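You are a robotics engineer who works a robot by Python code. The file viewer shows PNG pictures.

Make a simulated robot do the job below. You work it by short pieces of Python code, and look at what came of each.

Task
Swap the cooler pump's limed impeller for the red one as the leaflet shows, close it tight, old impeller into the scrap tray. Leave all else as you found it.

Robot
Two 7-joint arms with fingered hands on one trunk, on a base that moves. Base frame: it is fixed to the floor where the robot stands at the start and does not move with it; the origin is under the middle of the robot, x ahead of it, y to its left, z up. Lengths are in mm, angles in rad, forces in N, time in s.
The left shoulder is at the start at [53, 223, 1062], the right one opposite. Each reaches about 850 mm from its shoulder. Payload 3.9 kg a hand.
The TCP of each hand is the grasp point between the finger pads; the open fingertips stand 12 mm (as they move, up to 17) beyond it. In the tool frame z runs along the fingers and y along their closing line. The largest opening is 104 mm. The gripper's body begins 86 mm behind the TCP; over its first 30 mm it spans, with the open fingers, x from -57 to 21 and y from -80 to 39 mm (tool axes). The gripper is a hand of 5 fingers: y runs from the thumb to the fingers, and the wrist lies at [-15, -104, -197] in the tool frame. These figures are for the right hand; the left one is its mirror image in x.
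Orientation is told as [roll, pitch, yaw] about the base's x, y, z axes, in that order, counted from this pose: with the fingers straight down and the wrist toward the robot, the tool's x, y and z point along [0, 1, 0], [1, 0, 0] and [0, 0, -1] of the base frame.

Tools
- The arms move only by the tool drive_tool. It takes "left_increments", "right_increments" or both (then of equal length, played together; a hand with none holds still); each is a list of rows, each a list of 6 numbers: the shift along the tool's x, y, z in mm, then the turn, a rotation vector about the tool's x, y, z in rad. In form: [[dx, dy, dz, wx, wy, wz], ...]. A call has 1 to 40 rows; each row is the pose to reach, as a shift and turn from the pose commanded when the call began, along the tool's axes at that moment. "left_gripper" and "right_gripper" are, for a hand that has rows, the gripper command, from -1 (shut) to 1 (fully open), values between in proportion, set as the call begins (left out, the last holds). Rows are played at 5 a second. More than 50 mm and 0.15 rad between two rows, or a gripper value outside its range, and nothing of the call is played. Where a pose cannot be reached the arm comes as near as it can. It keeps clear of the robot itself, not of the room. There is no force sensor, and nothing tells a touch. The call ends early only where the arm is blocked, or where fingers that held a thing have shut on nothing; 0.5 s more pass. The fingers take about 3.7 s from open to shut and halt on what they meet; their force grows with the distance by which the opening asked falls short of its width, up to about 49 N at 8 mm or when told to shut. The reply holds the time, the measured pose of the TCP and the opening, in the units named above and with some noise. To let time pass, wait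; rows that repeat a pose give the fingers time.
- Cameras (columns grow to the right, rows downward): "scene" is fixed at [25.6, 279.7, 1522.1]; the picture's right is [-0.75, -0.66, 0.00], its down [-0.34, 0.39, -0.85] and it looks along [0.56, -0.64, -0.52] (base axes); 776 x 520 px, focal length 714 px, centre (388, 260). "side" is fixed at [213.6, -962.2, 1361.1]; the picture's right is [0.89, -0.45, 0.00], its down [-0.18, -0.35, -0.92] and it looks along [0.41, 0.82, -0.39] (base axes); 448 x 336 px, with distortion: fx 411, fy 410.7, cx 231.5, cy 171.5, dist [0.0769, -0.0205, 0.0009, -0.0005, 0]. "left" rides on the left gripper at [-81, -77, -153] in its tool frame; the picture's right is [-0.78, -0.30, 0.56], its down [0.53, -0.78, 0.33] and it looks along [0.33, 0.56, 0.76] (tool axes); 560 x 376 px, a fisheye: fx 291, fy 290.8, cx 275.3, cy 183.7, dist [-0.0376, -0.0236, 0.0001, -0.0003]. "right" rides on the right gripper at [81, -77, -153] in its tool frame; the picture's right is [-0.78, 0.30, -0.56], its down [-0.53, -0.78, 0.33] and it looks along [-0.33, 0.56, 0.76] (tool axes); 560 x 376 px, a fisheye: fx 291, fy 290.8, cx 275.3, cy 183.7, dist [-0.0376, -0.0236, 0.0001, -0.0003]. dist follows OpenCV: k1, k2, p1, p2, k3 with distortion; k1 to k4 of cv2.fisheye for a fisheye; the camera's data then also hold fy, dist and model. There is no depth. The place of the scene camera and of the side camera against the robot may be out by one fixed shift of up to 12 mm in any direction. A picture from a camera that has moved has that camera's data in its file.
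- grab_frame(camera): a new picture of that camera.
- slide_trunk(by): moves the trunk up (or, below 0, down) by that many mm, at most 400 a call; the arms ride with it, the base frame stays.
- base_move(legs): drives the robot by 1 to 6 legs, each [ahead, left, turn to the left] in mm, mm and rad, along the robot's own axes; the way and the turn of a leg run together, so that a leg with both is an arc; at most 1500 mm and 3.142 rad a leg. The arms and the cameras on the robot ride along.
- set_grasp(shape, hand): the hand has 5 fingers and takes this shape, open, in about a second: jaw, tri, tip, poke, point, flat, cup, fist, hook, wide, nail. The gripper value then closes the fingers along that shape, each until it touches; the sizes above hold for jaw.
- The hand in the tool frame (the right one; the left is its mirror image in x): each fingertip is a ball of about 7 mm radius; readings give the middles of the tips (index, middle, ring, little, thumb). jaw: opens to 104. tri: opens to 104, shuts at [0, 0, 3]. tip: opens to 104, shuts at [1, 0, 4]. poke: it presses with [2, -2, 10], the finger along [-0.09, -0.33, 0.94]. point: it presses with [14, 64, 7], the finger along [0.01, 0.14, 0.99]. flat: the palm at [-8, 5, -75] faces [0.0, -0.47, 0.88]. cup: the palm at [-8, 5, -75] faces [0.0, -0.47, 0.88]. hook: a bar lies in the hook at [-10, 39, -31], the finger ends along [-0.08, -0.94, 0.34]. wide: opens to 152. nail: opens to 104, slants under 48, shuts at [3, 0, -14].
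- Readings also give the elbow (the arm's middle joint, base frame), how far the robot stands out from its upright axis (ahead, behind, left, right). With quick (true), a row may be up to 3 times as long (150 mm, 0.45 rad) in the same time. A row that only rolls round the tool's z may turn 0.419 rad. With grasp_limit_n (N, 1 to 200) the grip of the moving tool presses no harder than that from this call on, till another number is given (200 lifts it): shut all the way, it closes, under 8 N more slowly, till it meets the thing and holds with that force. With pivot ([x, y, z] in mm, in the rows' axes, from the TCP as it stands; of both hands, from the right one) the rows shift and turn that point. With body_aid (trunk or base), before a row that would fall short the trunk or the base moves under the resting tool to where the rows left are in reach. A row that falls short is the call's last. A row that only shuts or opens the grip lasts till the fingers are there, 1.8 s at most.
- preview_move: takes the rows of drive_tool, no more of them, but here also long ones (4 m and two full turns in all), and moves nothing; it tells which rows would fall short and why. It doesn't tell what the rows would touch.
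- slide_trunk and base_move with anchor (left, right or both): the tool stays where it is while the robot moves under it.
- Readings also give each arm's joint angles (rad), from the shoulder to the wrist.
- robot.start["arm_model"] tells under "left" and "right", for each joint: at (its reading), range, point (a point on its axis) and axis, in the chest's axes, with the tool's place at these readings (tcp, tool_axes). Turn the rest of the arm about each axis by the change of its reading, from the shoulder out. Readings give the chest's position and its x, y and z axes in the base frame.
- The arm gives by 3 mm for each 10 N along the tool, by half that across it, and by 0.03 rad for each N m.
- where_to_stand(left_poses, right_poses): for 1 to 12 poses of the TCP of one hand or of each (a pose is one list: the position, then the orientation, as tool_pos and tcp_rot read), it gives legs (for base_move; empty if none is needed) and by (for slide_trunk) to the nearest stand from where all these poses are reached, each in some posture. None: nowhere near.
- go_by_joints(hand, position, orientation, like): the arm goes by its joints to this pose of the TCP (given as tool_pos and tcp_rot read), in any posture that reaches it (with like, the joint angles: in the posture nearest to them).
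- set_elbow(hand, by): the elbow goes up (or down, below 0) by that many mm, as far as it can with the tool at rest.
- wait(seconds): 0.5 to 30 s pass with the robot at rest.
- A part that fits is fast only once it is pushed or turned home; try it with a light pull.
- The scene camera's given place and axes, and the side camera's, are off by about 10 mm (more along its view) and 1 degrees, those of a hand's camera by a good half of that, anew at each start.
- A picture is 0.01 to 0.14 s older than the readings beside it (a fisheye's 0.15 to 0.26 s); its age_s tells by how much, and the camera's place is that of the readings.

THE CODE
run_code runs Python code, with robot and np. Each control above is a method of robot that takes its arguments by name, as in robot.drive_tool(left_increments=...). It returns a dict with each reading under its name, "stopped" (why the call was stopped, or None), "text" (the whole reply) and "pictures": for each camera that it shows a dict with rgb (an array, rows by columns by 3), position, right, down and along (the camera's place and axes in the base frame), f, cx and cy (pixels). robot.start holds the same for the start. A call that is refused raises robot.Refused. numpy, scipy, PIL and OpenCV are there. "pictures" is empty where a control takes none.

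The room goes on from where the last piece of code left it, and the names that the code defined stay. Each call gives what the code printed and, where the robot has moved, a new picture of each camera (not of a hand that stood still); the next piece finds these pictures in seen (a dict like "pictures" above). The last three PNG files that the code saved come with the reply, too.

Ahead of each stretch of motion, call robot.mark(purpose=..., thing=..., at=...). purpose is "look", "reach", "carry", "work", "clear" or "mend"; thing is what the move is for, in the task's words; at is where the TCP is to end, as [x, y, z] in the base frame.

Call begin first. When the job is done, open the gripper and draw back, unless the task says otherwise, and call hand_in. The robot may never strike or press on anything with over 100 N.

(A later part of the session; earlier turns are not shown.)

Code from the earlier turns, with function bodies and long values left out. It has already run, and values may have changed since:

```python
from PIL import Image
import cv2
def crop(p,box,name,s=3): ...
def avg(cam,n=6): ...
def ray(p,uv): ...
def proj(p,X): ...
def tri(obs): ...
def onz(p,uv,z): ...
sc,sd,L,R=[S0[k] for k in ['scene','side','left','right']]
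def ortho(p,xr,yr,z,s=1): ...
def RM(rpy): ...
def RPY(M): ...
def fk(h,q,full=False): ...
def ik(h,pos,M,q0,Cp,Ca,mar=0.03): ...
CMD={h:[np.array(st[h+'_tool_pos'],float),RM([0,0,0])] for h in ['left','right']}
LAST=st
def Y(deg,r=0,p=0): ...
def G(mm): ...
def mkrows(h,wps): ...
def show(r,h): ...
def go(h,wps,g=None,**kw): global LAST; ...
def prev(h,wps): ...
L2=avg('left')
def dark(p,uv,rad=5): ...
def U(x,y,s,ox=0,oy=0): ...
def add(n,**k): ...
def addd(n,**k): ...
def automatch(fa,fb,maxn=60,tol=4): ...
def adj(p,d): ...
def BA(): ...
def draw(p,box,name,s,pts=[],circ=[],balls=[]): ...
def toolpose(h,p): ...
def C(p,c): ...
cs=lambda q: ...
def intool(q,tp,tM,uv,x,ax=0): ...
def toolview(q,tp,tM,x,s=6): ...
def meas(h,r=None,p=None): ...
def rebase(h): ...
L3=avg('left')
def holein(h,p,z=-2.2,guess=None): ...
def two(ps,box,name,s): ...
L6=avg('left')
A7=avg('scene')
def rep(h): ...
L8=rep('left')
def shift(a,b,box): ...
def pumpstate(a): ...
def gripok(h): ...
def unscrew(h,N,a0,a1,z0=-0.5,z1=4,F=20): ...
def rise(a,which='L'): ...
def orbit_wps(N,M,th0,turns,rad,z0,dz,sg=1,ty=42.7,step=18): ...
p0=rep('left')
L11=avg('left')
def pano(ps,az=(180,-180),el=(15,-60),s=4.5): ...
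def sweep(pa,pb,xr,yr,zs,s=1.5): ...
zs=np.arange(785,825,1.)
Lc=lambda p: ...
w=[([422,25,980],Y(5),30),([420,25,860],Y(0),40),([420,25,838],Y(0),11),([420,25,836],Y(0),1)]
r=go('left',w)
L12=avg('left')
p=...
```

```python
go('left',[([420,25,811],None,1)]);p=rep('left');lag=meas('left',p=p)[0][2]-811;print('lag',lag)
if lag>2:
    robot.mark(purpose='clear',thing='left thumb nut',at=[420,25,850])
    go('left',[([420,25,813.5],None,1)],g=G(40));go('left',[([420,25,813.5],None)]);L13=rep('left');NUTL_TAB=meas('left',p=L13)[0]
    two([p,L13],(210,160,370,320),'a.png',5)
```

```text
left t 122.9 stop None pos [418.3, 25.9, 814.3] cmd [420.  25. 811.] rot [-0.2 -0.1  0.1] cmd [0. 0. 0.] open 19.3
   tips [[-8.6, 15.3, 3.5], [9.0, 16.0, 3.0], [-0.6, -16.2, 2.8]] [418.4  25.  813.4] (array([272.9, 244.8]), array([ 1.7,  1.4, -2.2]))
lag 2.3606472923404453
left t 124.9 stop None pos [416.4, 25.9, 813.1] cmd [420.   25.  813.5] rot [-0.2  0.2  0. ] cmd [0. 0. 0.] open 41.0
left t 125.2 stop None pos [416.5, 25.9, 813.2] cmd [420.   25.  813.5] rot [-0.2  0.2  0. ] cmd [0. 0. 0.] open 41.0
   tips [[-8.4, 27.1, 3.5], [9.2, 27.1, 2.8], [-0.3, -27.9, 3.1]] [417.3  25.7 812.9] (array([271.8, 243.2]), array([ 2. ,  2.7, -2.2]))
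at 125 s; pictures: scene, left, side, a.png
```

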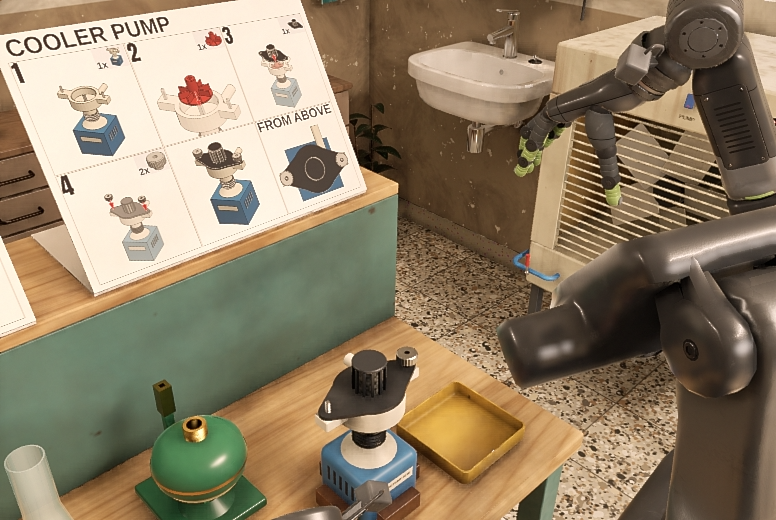

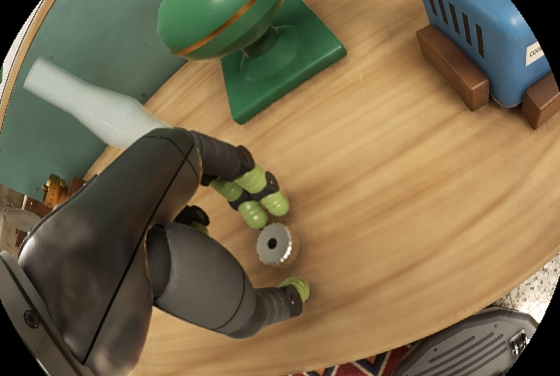

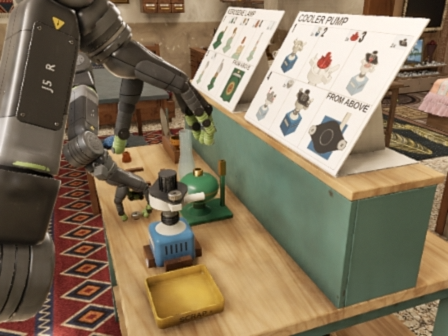

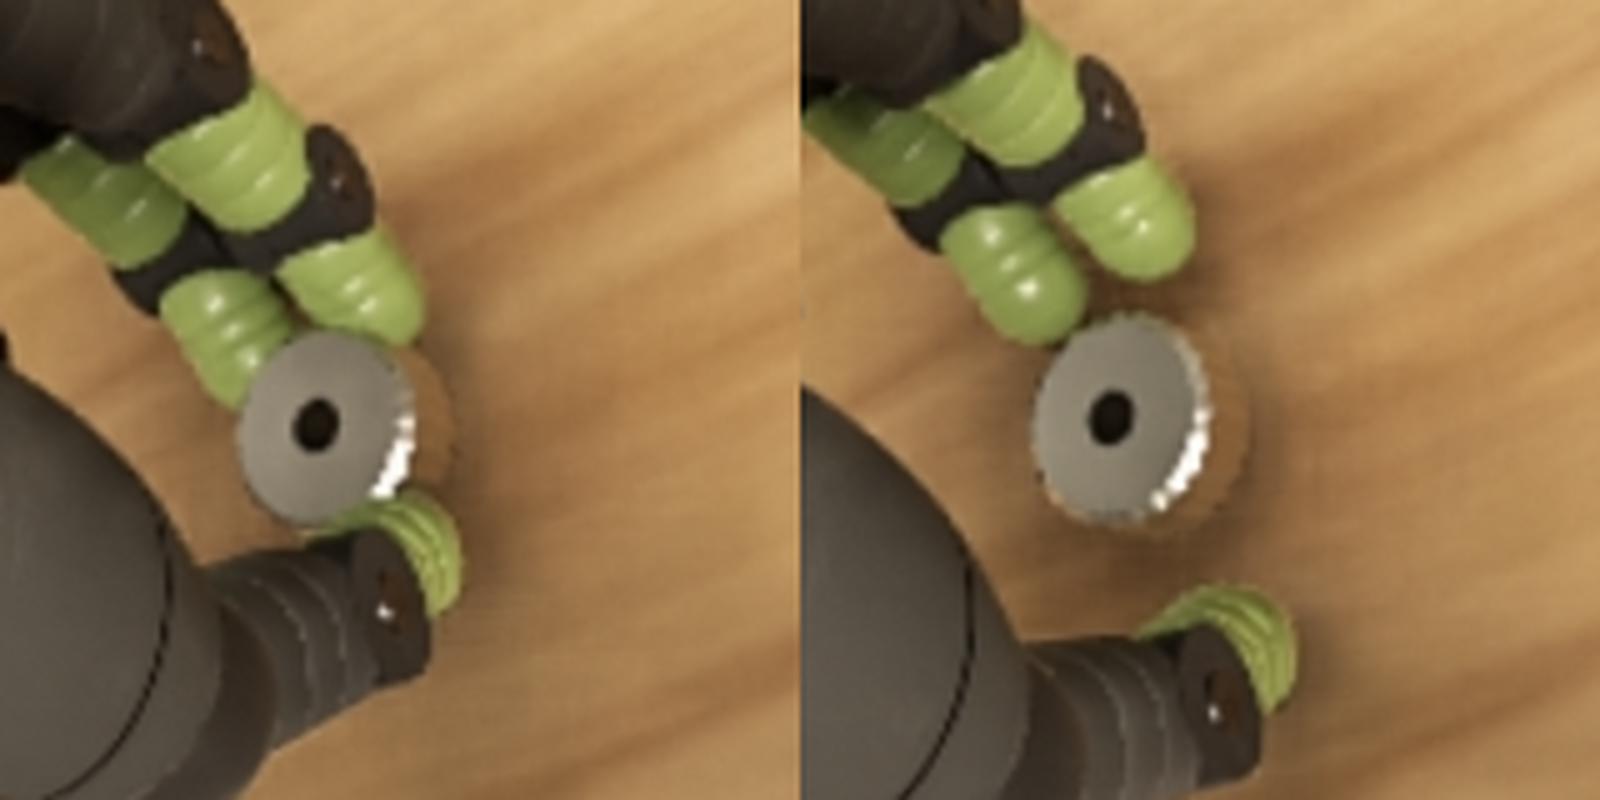

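```python
qd=C(sd,'side');qs=C(sc,'scene');qr=C(R,'right')
print('back edge',onz(qd,U(1500,808,3.5),800),onz(qd,U(1566,842,3.5),800),'riser back',onz(qd,U(1455,1003,3.5),800),'riser front',onz(qd,U(1185,1080,3.5),800))
print('bench corners',onz(qs,(582,433),800),onz(qd,U(313,538,3.5),800))
print('legs side',onz(qd,U(1358,512,3.5),0),onz(qd,U(1540,825,3.5),0),onz(qd,U(338,748,3.5),0))
print('cooler legs',onz(Lc(L2),U(900,108,2.5),0),onz(Lc(L2),U(1123,99,2.5),0),onz(Lc(L2),U(1281,95,2.5),0),onz(qr,U(797,1010,2.8),0))
print('leaflet top',tri([(qd,U(1505,65,3.5)),(qs,(299,-3))]))
def grid(im,xr,yr,s):
    im=im.copy()
    for x in range(int(np.ceil(xr[0]/500))*500,xr[1],500):
        v=int((xr[1]-x)*s);cv2.line(im,(0,v),(im.shape[1],v),(0,255,255),1);cv2.putText(im,f'x{x}',(2,v-3),0,.5,(255,255,0),1)
    for y in range(int(np.ceil(yr[0]/500))*500,yr[1],500):
        u=int((yr[1]-y)*s);cv2.line(im,(u,0),(u,im.shape[0]),(0,255,255),1);cv2.putText(im,f'y{y}',(u+2,14),0,.5,(255,255,0),1)
    return im
xr,yr,s=(-1000,3000),(-2600,1000),0.22
ims=[grid(ortho(p,xr,yr,0,s),xr,yr,s) for p in [C(avg('scene'),'scene'),qr,Lc(L2),qd]]
Image.fromarray(np.hstack(ims[:2])).save('a.png');Image.fromarray(np.hstack(ims[2:])).save('b.png')
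print(LAST['text'])
```

```text
back edge [1070.7 -368.2  800. ] [1073.2 -419.3  800. ] riser back [ 861.8 -510.6  800. ] riser front [ 676.  -494.4  800. ]
bench corners [ 296.4 -453.6  800. ] [388.5 592.8 800. ]
legs side [3315.2 1794.7    0. ] [2339.   433.8    0. ] [ 502.1 1642.8    0. ]
cooler legs [  868.1 -1416.8     0. ] [  305.3 -1351.2     0. ] [ -131.7 -1367.4     0. ] [  309.7 -1343.9     0. ]
leaflet top (array([ 834.9, -450.1, 1310.6]), [3.7, 3.7])
t: 125.2
left_tool_pos: [416.5, 25.9, 813.2]
left_tcp_rot: [-0.003, 0.004, 0.0]
left_opening: 41.0
left_shape: tri
left_fingertips: [[-8.4, 27.1, 3.5], [9.2, 27.1, 2.8], [24.3, -6.8, -55.3], [36.4, -8.4, -61.9], [-0.3, -27.9, 3.1]]
left_joint angles: [2.011, 0.391, -2.051, 2.238, 0.908, -1.319, 2.026]
left_elbow: [350.9, 332.4, 1139.0]
right_tool_pos: [367.8, -431.1, 1169.3]
right_tcp_rot: [-0.005, -0.009, -0.002]
right_opening: 103.9
right_shape: jaw
right_fingertips: [[4.8, 58.4, 2.3], [-11.3, 59.3, 4.7], [-27.9, 58.7, -0.1], [-43.9, 57.2, -18.7], [0.2, -59.5, 2.4]]
right_joint angles: [2.093, 1.267, -0.833, 1.805, 1.574, -2.053, 0.49]
right_elbow: [155.5, -531.0, 1112.1]
left joints allow a turn about the tool's z of: [1.047, -1.396]
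trunk travel left (down, up): [-185.0, 206.0]
robot x, y, heading: [1.6, -0.0, 0.0]
stands out: [480.0, 423.0, 380.0, 624.0]
chest position: [13.2, -20.3, 1066.8]
chest axes: [[0.9884, 0.0033, -0.1519], [-0.0003, 0.9998, 0.0196], [0.1519, -0.0193, 0.9882]]
at 125 s; pictures: a.png, b.png
```

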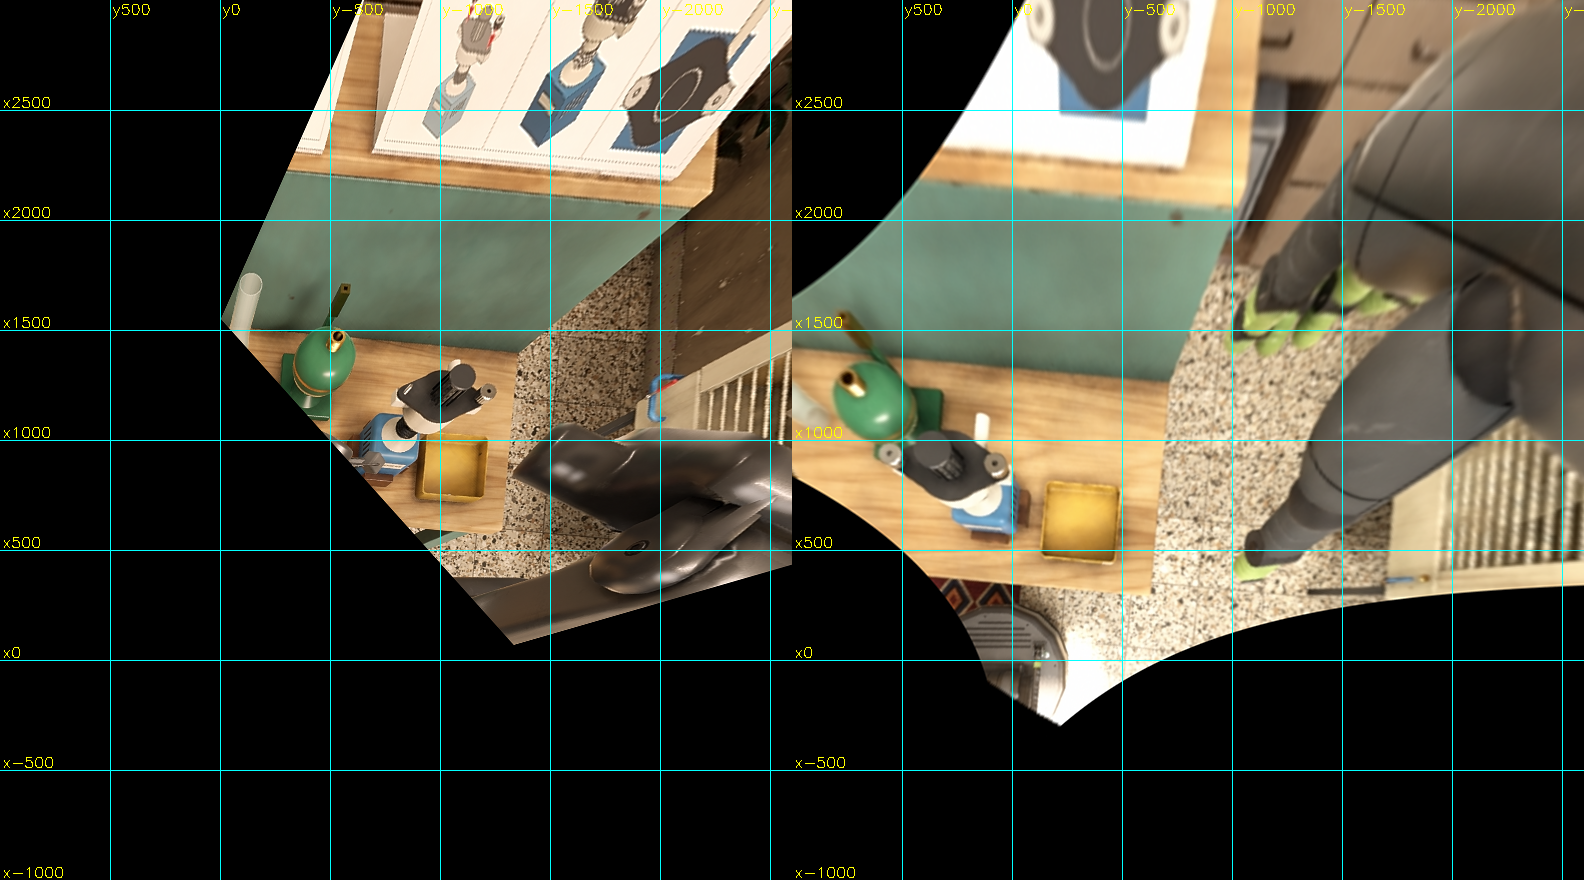

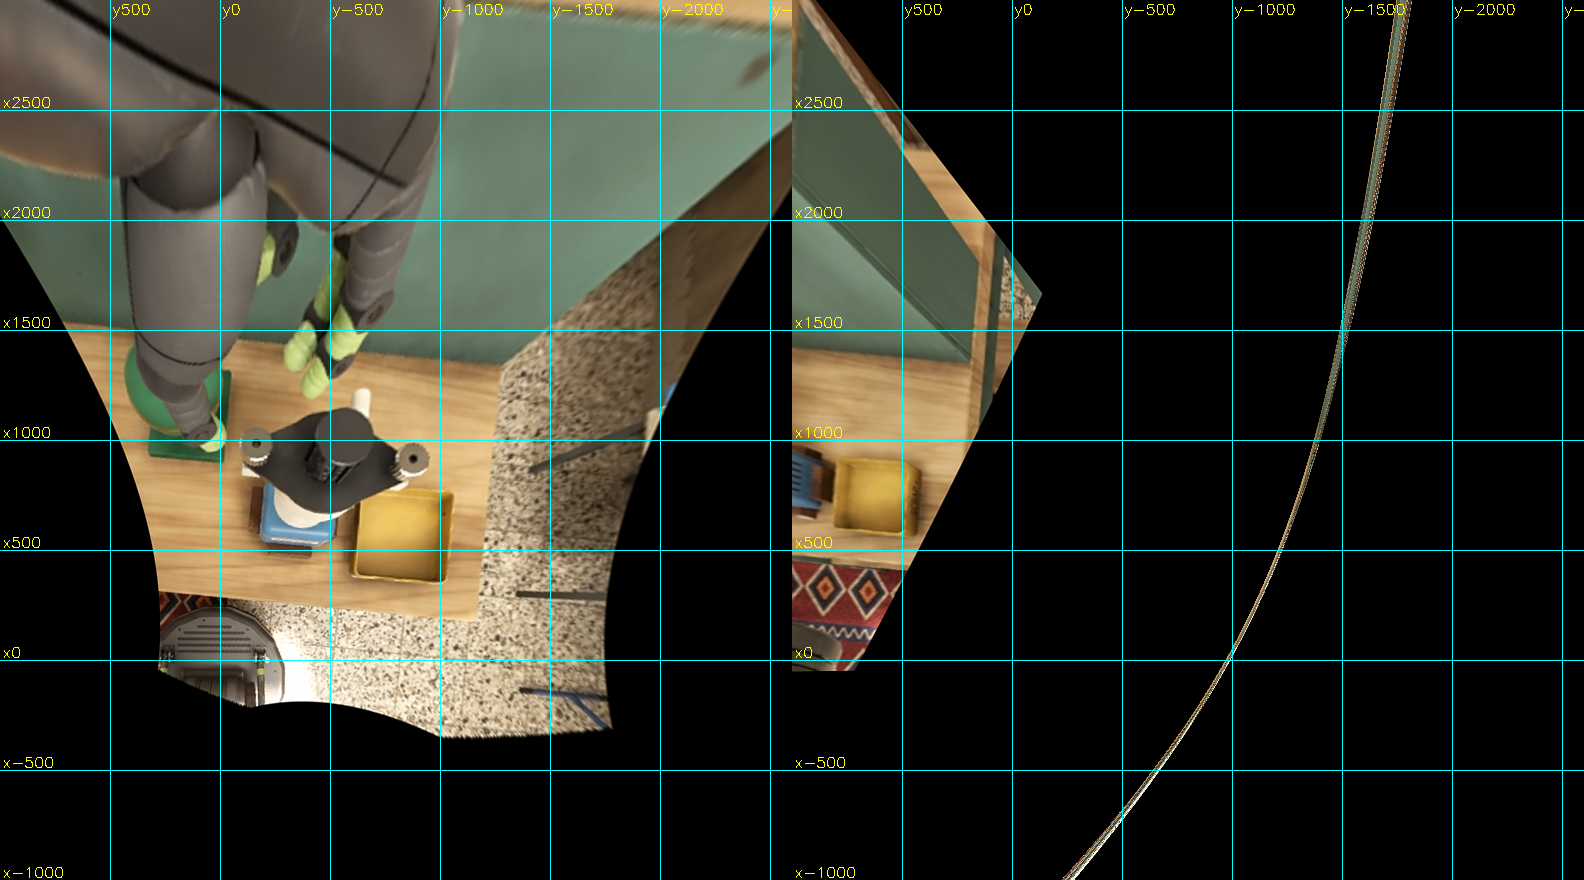

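```python
robot.mark(purpose='look',thing='red impeller',at=[250,330,800])
rebase('left');c=CMD['left'][0]
w=[(c+[0,0,30],Y(0),15),([340,150,880],Y(-10),40),([250,330,800],Y(-25),40),([250,330,799],Y(-25))]
prev('left',w)
```

```text
left hand would fall short: row 5, 6, 7, 8, 9, 10, 11, 12, 13 (row 5: joint 4 at its end (1 is at the shoulder); short by 21.0 mm and 0.017 rad; the last pose is in reach with the trunk moved by 50.0 mm; with body_aid the robot looks for a place from which the rows are in reach)
left fingertips at the last pose, as now bent (base frame): [[270.0, 311.0, 796.0], [277.0, 327.0, 797.0], [253.0, 356.0, 855.0], [257.0, 366.0, 862.0], [224.0, 342.0, 797.0]]
at 125 s; pictures: scene, side
```

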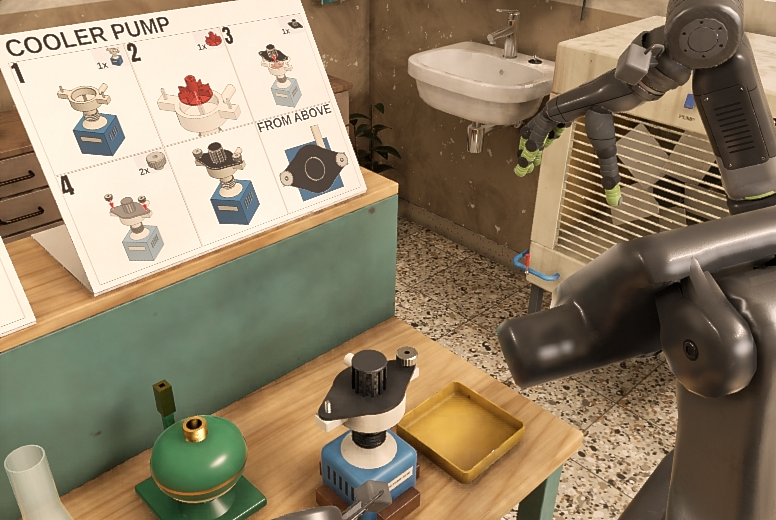

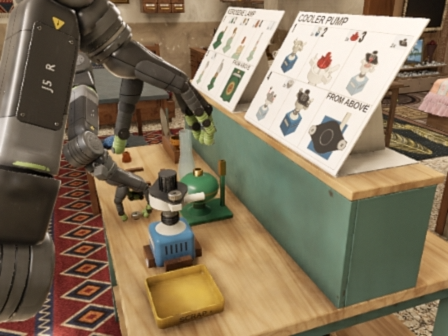

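```python
robot.mark(purpose='clear',thing='left thumb nut',at=[417,26,1040])
go('left',[(c+[0,0,30],Y(0),15)])
r=robot.slide_trunk(by=195);LAST=r;print(r['text'])
rebase('left');rebase('right')
w=[([340,200,930],Y(-10),40),([240,330,800],Y(-25),40),([240,330,799],Y(-25))]
prev('left',w)
```

```text
left t 126.1 stop None pos [417.8, 24.8, 842.6] cmd [417.3  25.7 842.9] rot [ 0.2 -0.1  0.1] cmd [0. 0. 0.] open 41.0
t: 129.1
left_tool_pos: [416.2, 26.4, 1038.6]
left_tcp_rot: [0.005, -0.003, 0.003]
left_opening: 41.0
left_shape: tri
left_fingertips: [[-8.4, 27.1, 3.5], [9.2, 27.1, 2.8], [24.3, -6.8, -55.3], [36.4, -8.4, -61.9], [-0.3, -27.9, 3.1]]
left_joint angles: [1.326, 0.504, -1.433, 2.112, 0.744, -1.665, 1.515]
left_elbow: [298.6, 365.3, 1199.3]
right_tool_pos: [368.2, -430.3, 1363.8]
right_tcp_rot: [-0.006, -0.01, -0.005]
right_opening: 103.9
right_shape: jaw
right_fingertips: [[4.8, 58.4, 2.3], [-11.3, 59.3, 4.7], [-27.9, 58.7, -0.1], [-43.9, 57.2, -18.7], [0.2, -59.5, 2.4]]
right_joint angles: [1.738, 1.159, -0.67, 1.747, 1.424, -2.051, 0.45]
right_elbow: [149.9, -518.4, 1303.9]
trunk travel left (down, up): [-380.0, 11.0]
robot x, y, heading: [1.6, -0.0, 0.0]
stands out: [480.0, 311.0, 404.0, 618.0]
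chest position: [-33.7, -25.1, 1269.8]
chest axes: [[1.0, 0.0003, 0.0017], [-0.0003, 0.9998, 0.0196], [-0.0017, -0.0196, 0.9998]]
every row is in reach
left fingertips at the last pose, as now bent (base frame): [[260.0, 311.0, 795.0], [268.0, 327.0, 796.0], [244.0, 356.0, 854.0], [248.0, 366.0, 861.0], [214.0, 342.0, 796.0]]
at 129 s; pictures: scene, right, left, side
```

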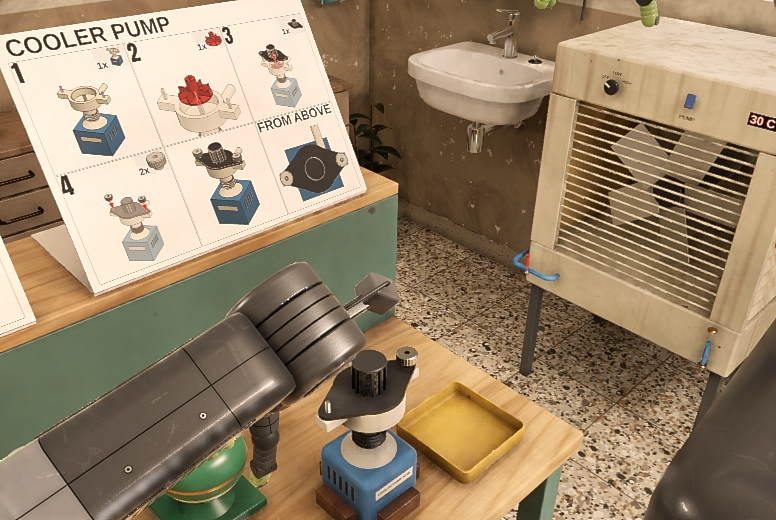

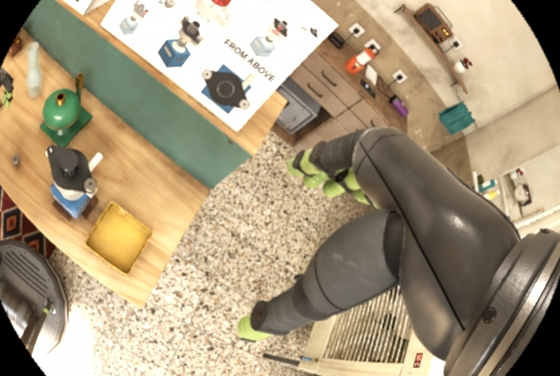

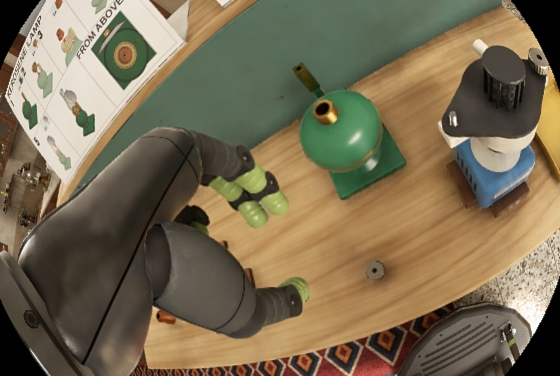

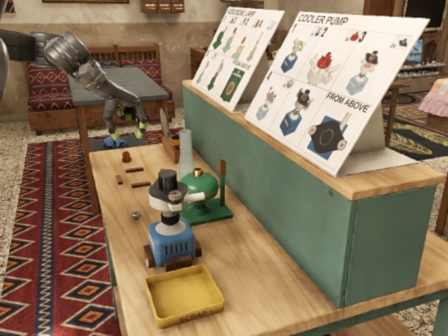

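```python
L14=avg('left');R1=avg('right');A14=avg('scene');B14=avg('side')
robot.mark(purpose='look',thing='red impeller',at=[240,330,800])
r=go('left',w);L15=avg('left');print(r['stands out'],r['left_elbow'])
crop(L15,(0,0,560,376),'a.png',2.8);crop(B14,(0,0,448,336),'b.png',3.2)
```

```text
left t 132.2 stop None pos [238.6, 329.7, 797.0] cmd [240. 330. 799.] rot [  0.1   0.5 -25. ] cmd [  0.   0. -25.] open 41.0
[443.0, 313.0, 592.0, 616.0] [36.2, 545.9, 1224.3]
at 132 s; pictures: scene, left, side, a.png, b.png
```

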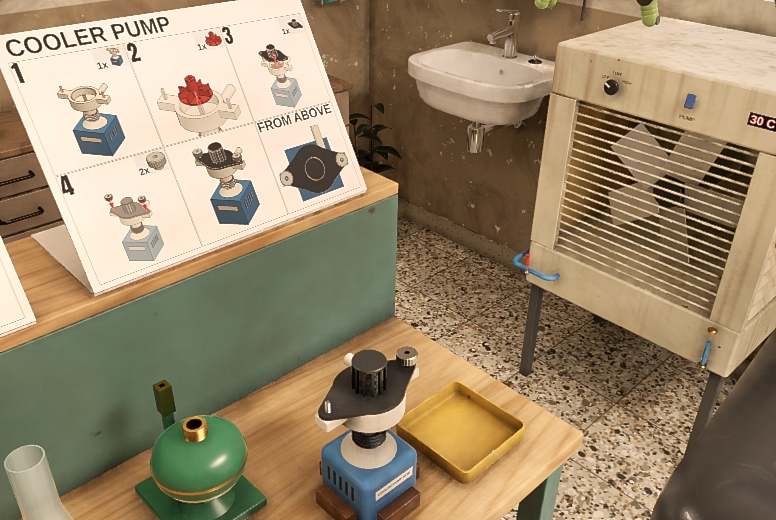

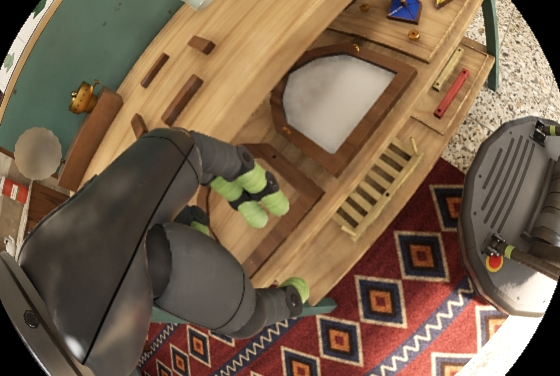

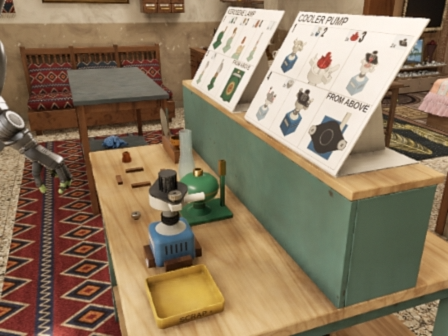

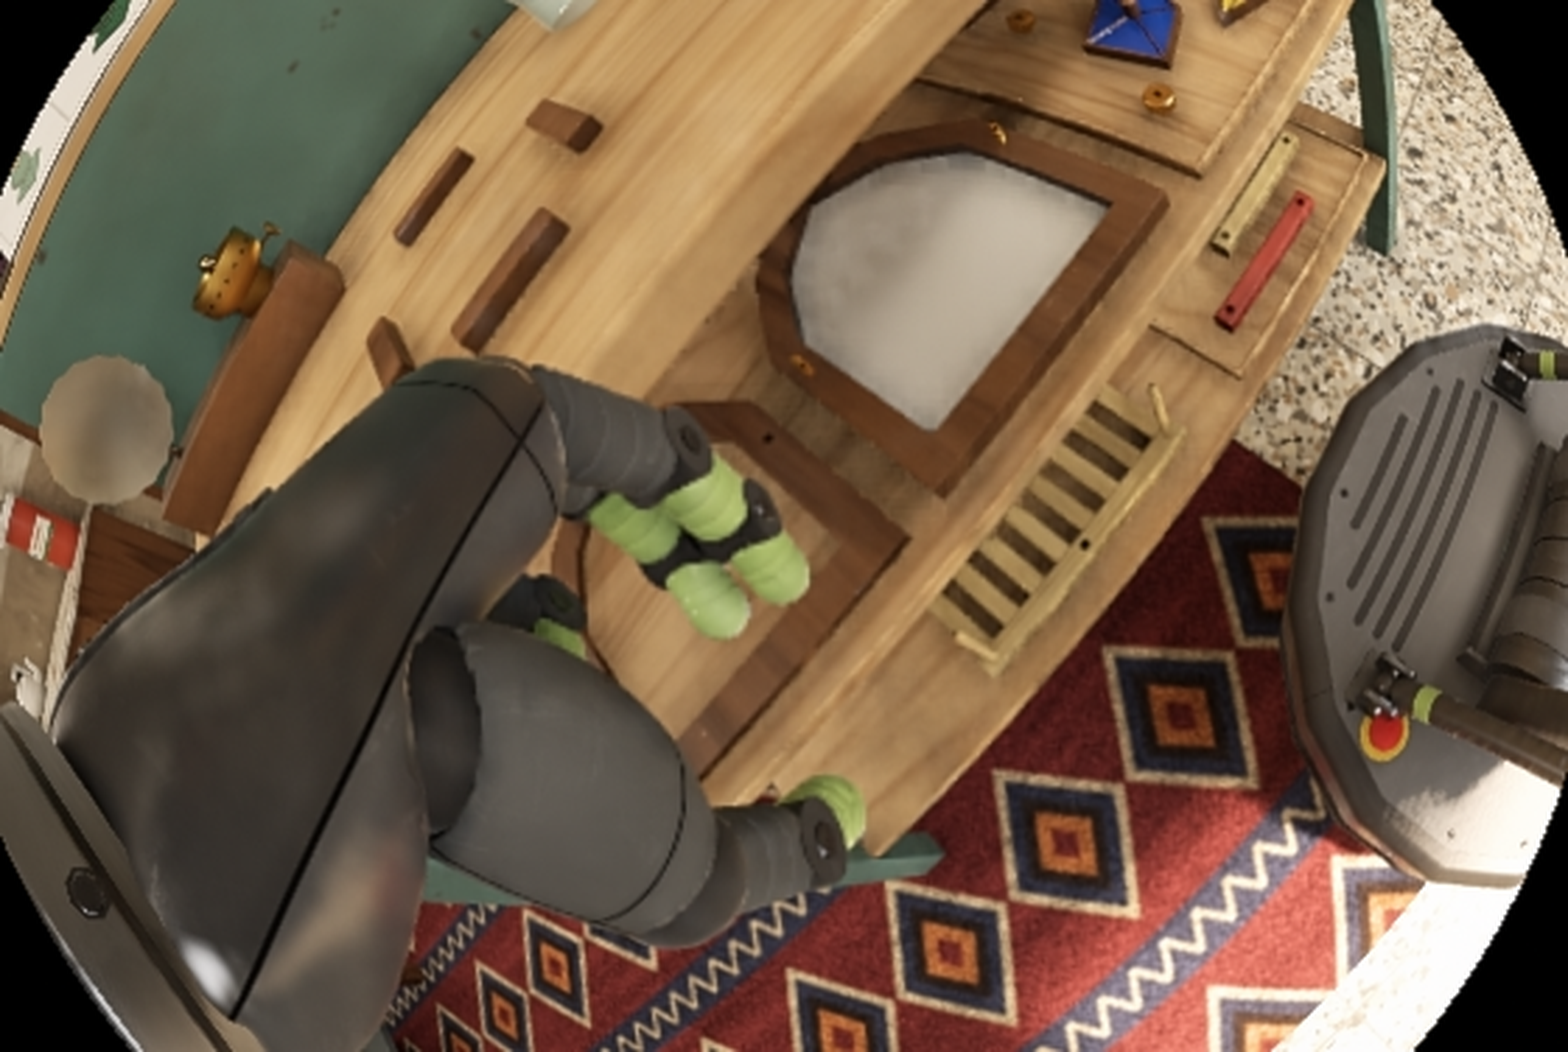

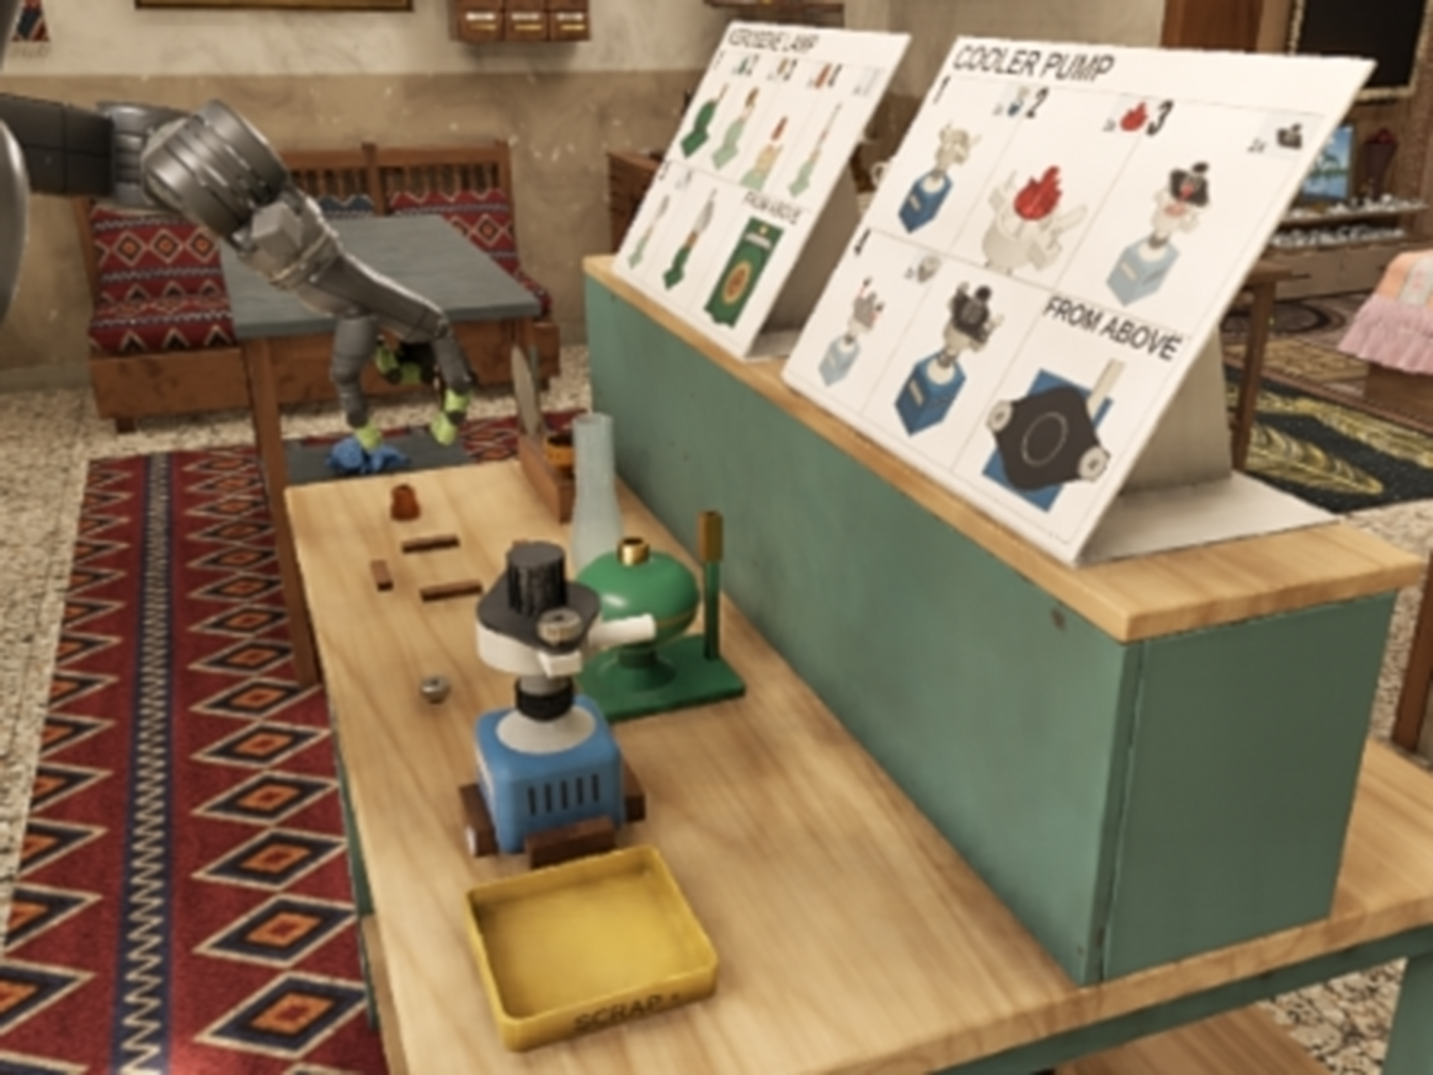

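```python
crop(L15,(240,250,330,320),'a.png',12)
pano([Lc(L15)],(70,-100),(-5,-85),9).save('b.png')
print(onz(Lc(L15),U(770,795,2.8),200),onz(Lc(L15),U(880,850,2.8),150),onz(Lc(L15),U(1385,160,2.8),150),onz(Lc(L15),U(940,860,2.8),0),onz(Lc(L15),U(1385,252,2.8),0))
for z in (100,150,200,400,450,500,550): print(z,onz(Lc(L15),U(1100,612,2.8),z),onz(Lc(L15),U(1000,525,2.8),z))
```

```text
[540.9 597.2 200. ] [420.  570.3 150. ] [ 329.9 -446.9  150. ] [401.2 579.2   0. ] [ 318.3 -411.6    0. ]
100 [401.6 232.2 100. ] [560.9 214.1 100. ]
150 [386.6 235.5 150. ] [536.4 218.5 150. ]
200 [371.6 238.9 200. ] [511.9 222.9 200. ]
400 [311.6 252.3 400. ] [414.  240.7 400. ]
450 [296.6 255.7 450. ] [389.5 245.1 450. ]
500 [281.6 259.  500. ] [365.1 249.6 500. ]
550 [266.6 262.4 550. ] [340.6 254.  550. ]
at 132 s; pictures: a.png, b.png
```

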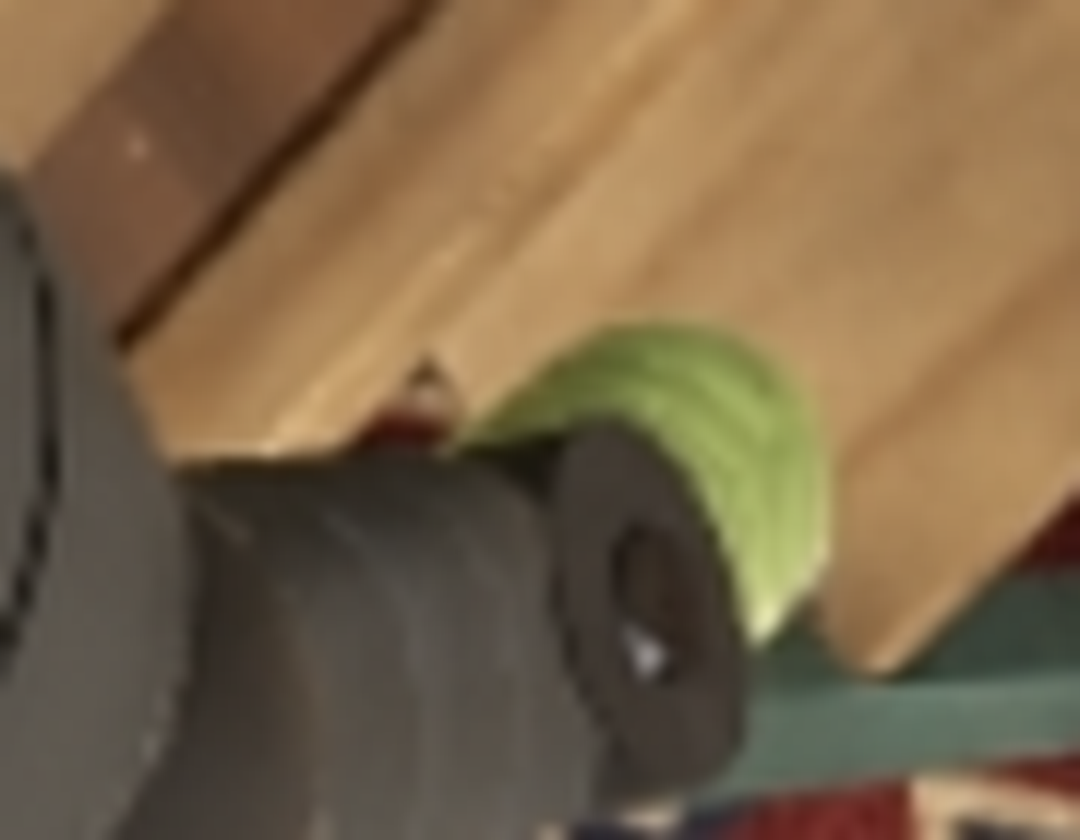

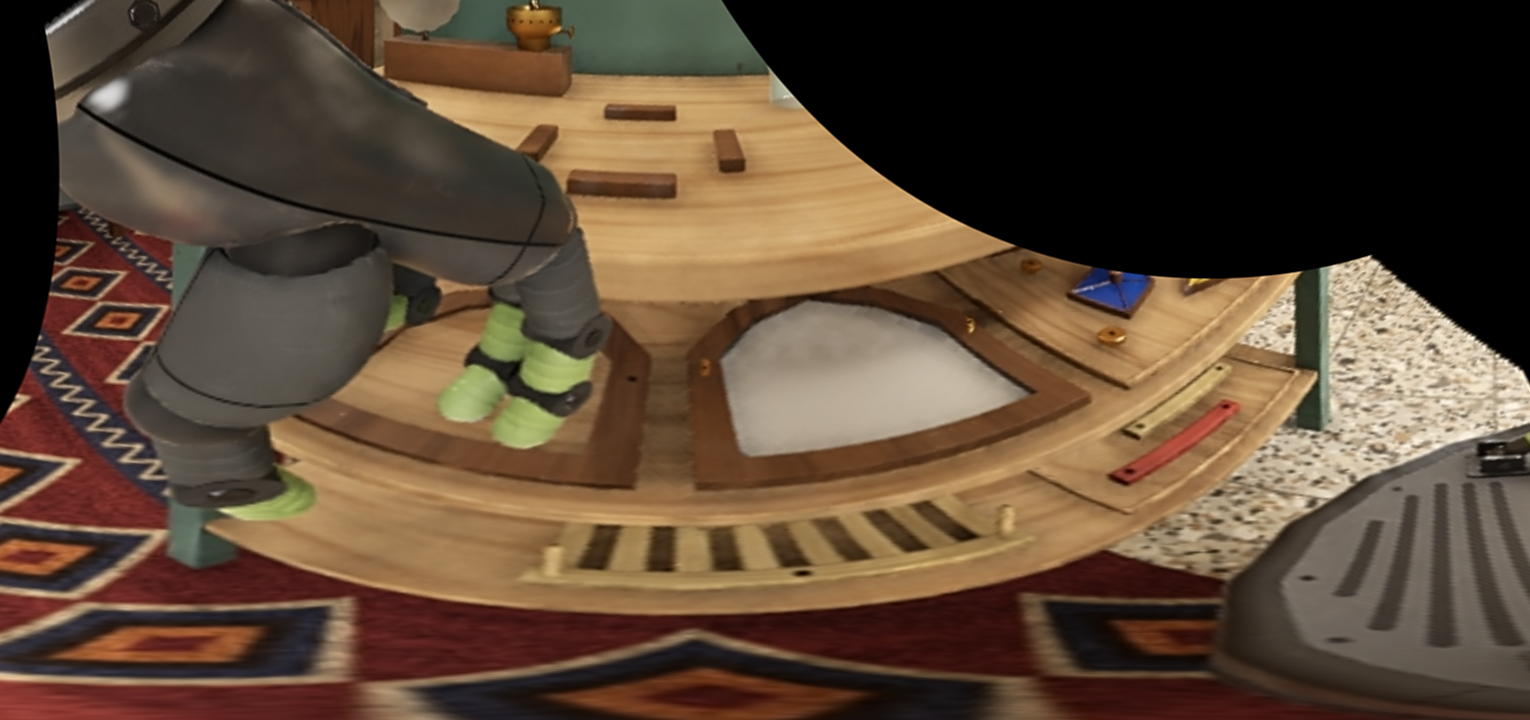

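```python
qd=C(B14,'side')
for z in (750,800,850,900): print(z,onz(qd,U(236,325,3.2),z),onz(qd,U(540,305,3.2),z))
print('riser far corner',onz(qd,U(583,258,3.2),1042),'leaflet',onz(qd,U(612,268,3.2),1042),onz(qd,U(728,20,3.2),1310))
xr,yr,s=(-1800,2600),(-2200,2200),0.18
ims=[grid(ortho(p,xr,yr,0,s),xr,yr,s) for p in [Lc(L11),C(R1,'right')]]
Image.fromarray(np.hstack(ims)).save('a.png')
w=[([250,-620,1180],Y(-60),45),([40,-680,1080],Y(-125),45)]
prev('right',w)
```

```text
750 [ 472.8 1724.6  750. ] [1056.9 1659.4  750. ]
800 [ 450.8 1500.2  800. ] [ 986.2 1440.5  800. ]
850 [ 428.8 1275.9  850. ] [ 915.5 1221.6  850. ]
900 [ 406.8 1051.5  900. ] [ 844.8 1002.6  900. ]
riser far corner [ 779.5  616.  1042. ] leaflet [ 788.7  540.3 1042. ] [1088.7  833.3 1310. ]
every row is in reach
right fingertips at the last pose, as now bent (base frame): [[13.0, -729.0, 1078.0], [-2.0, -720.0, 1077.0], [-16.0, -710.0, 1081.0], [-27.0, -700.0, 1100.0], [75.0, -630.0, 1079.0]]
at 132 s; pictures: scene, side, a.png
```

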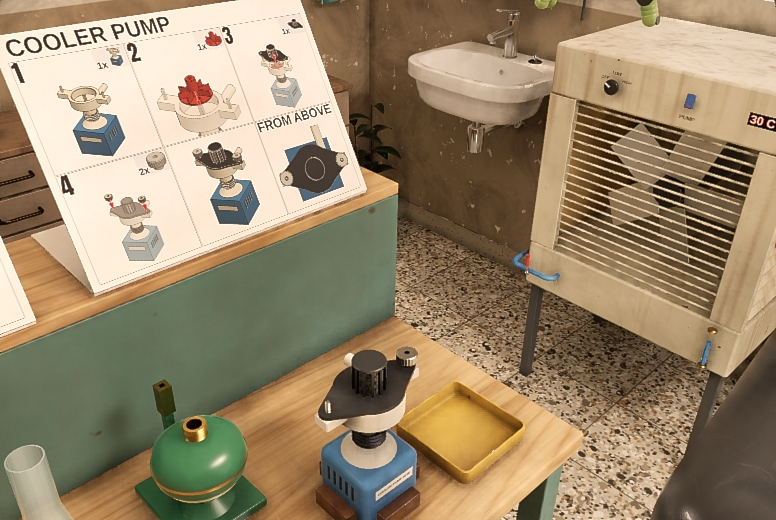

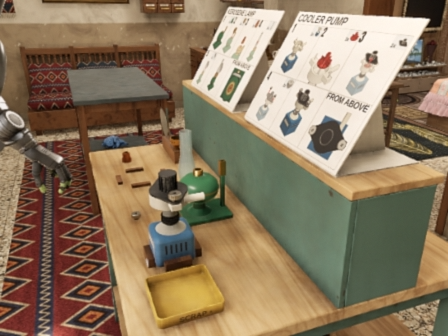

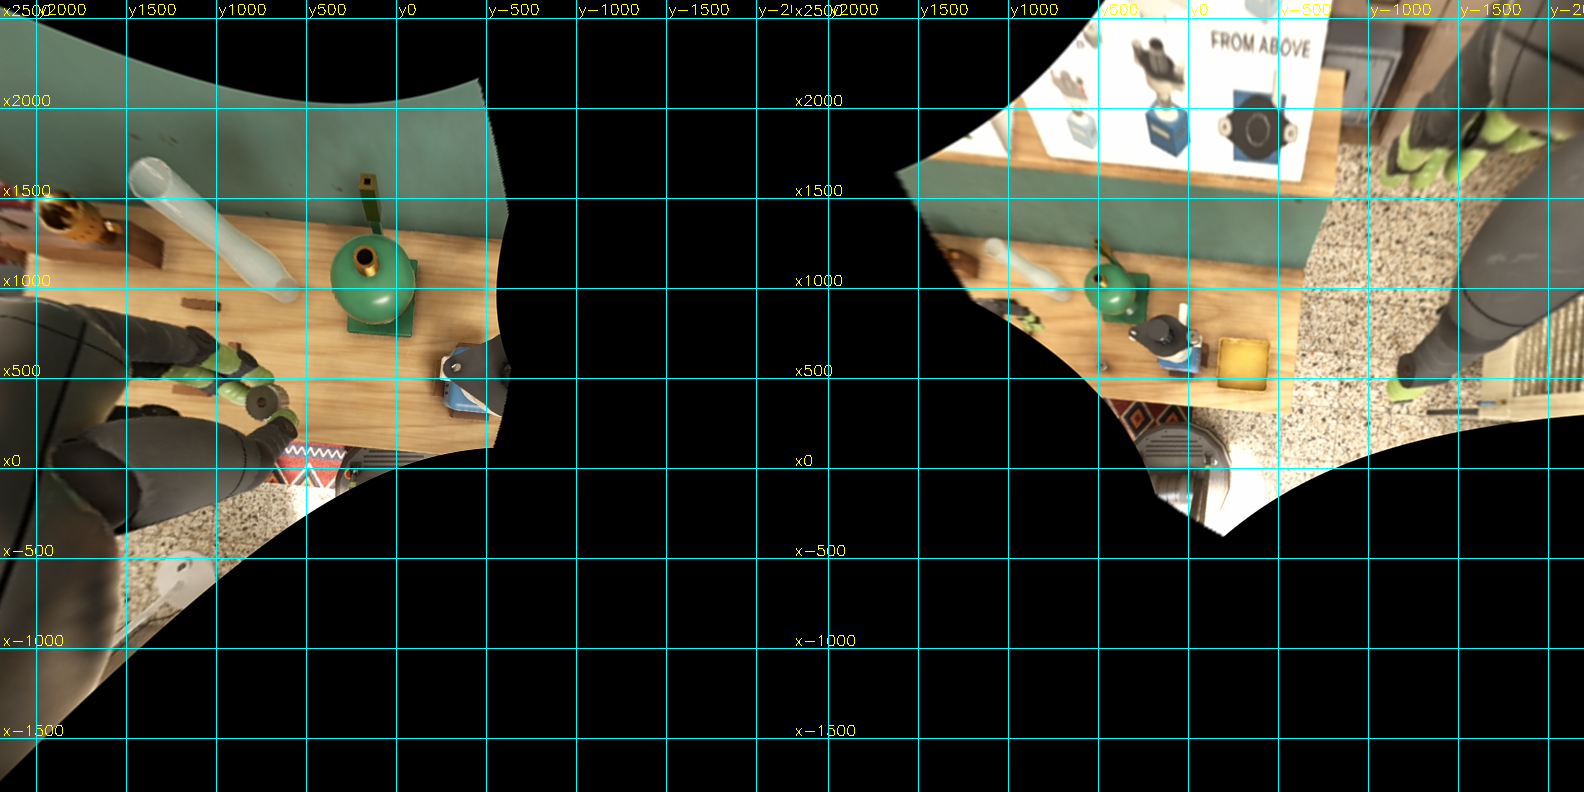

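```python
w=[([262,325,870],Y(-30),40),([370,290,1070],Y(-40),45)]
t=robot.preview_move(left_increments=mkrows('left',w)[0])['text'];print(t)
if t.startswith('every'):
    robot.mark(purpose='look',thing='red impeller',at=[760,740,1070])
    r=go('left',w);print(r['stands out'],r['left_elbow'])
    r=robot.base_move(legs=[[0,640,-0.093],[-88,762,-1.571]]);LAST=r;print(r['text'])
    rebase('left');rebase('right');L16=avg('left',3);R2=avg('right',3)
    crop(L16,(0,0,560,376),'a.png',2.5)
```

```text
every row is in reach
left fingertips at the last pose, as now bent (base frame): [[385.0, 266.0, 1065.0], [397.0, 280.0, 1066.0], [381.0, 314.0, 1124.0], [388.0, 323.0, 1131.0], [348.0, 308.0, 1066.0]]
left t 135.0 stop None pos [374.7, 290.1, 1069.3] cmd [ 370.  290. 1070.] rot [  0.1   0.1 -40.1] cmd [  0.   0. -40.] open 41.0
[443.0, 312.0, 593.0, 616.0] [48.3, 550.3, 1257.8]
t: 143.0
left_tool_pos: [757.6, 719.9, 1068.7]
left_tcp_rot: [-0.005, 0.004, -2.409]
left_opening: 41.1
left_shape: tri
left_fingertips: [[-8.4, 27.1, 3.5], [9.2, 27.1, 2.8], [24.3, -6.8, -55.3], [36.4, -8.4, -61.9], [-1.0, -27.9, 3.4]]
left_joint angles: [1.072, 1.471, -1.066, 2.171, 1.553, -0.96, -0.021]
left_elbow: [1054.6, 997.1, 1250.5]
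right_tool_pos: [44.5, 821.8, 1363.9]
right_tcp_rot: [-0.005, -0.004, -1.712]
right_opening: 103.9
right_shape: jaw
right_fingertips: [[4.8, 58.4, 2.3], [-11.3, 59.3, 4.7], [-27.9, 58.7, -0.1], [-43.9, 57.2, -18.7], [0.2, -59.5, 2.4]]
right_joint angles: [1.698, 1.223, -0.658, 1.716, 1.44, -2.007, 0.384]
right_elbow: [-18.8, 1070.3, 1300.2]
trunk travel left (down, up): [-381.0, 11.0]
robot x, y, heading: [519.5, 1128.0, -1.707]
stands out: [446.0, 310.0, 615.0, 599.0]
chest position: [522.6, 1159.9, 1272.2]
chest axes: [[-0.1346, -0.9909, -0.0009], [0.9909, -0.1346, 0.0009], [-0.0011, -0.0008, 1.0]]
cut short: leg 2
at 143 s; pictures: scene, right, left, side, a.png
```

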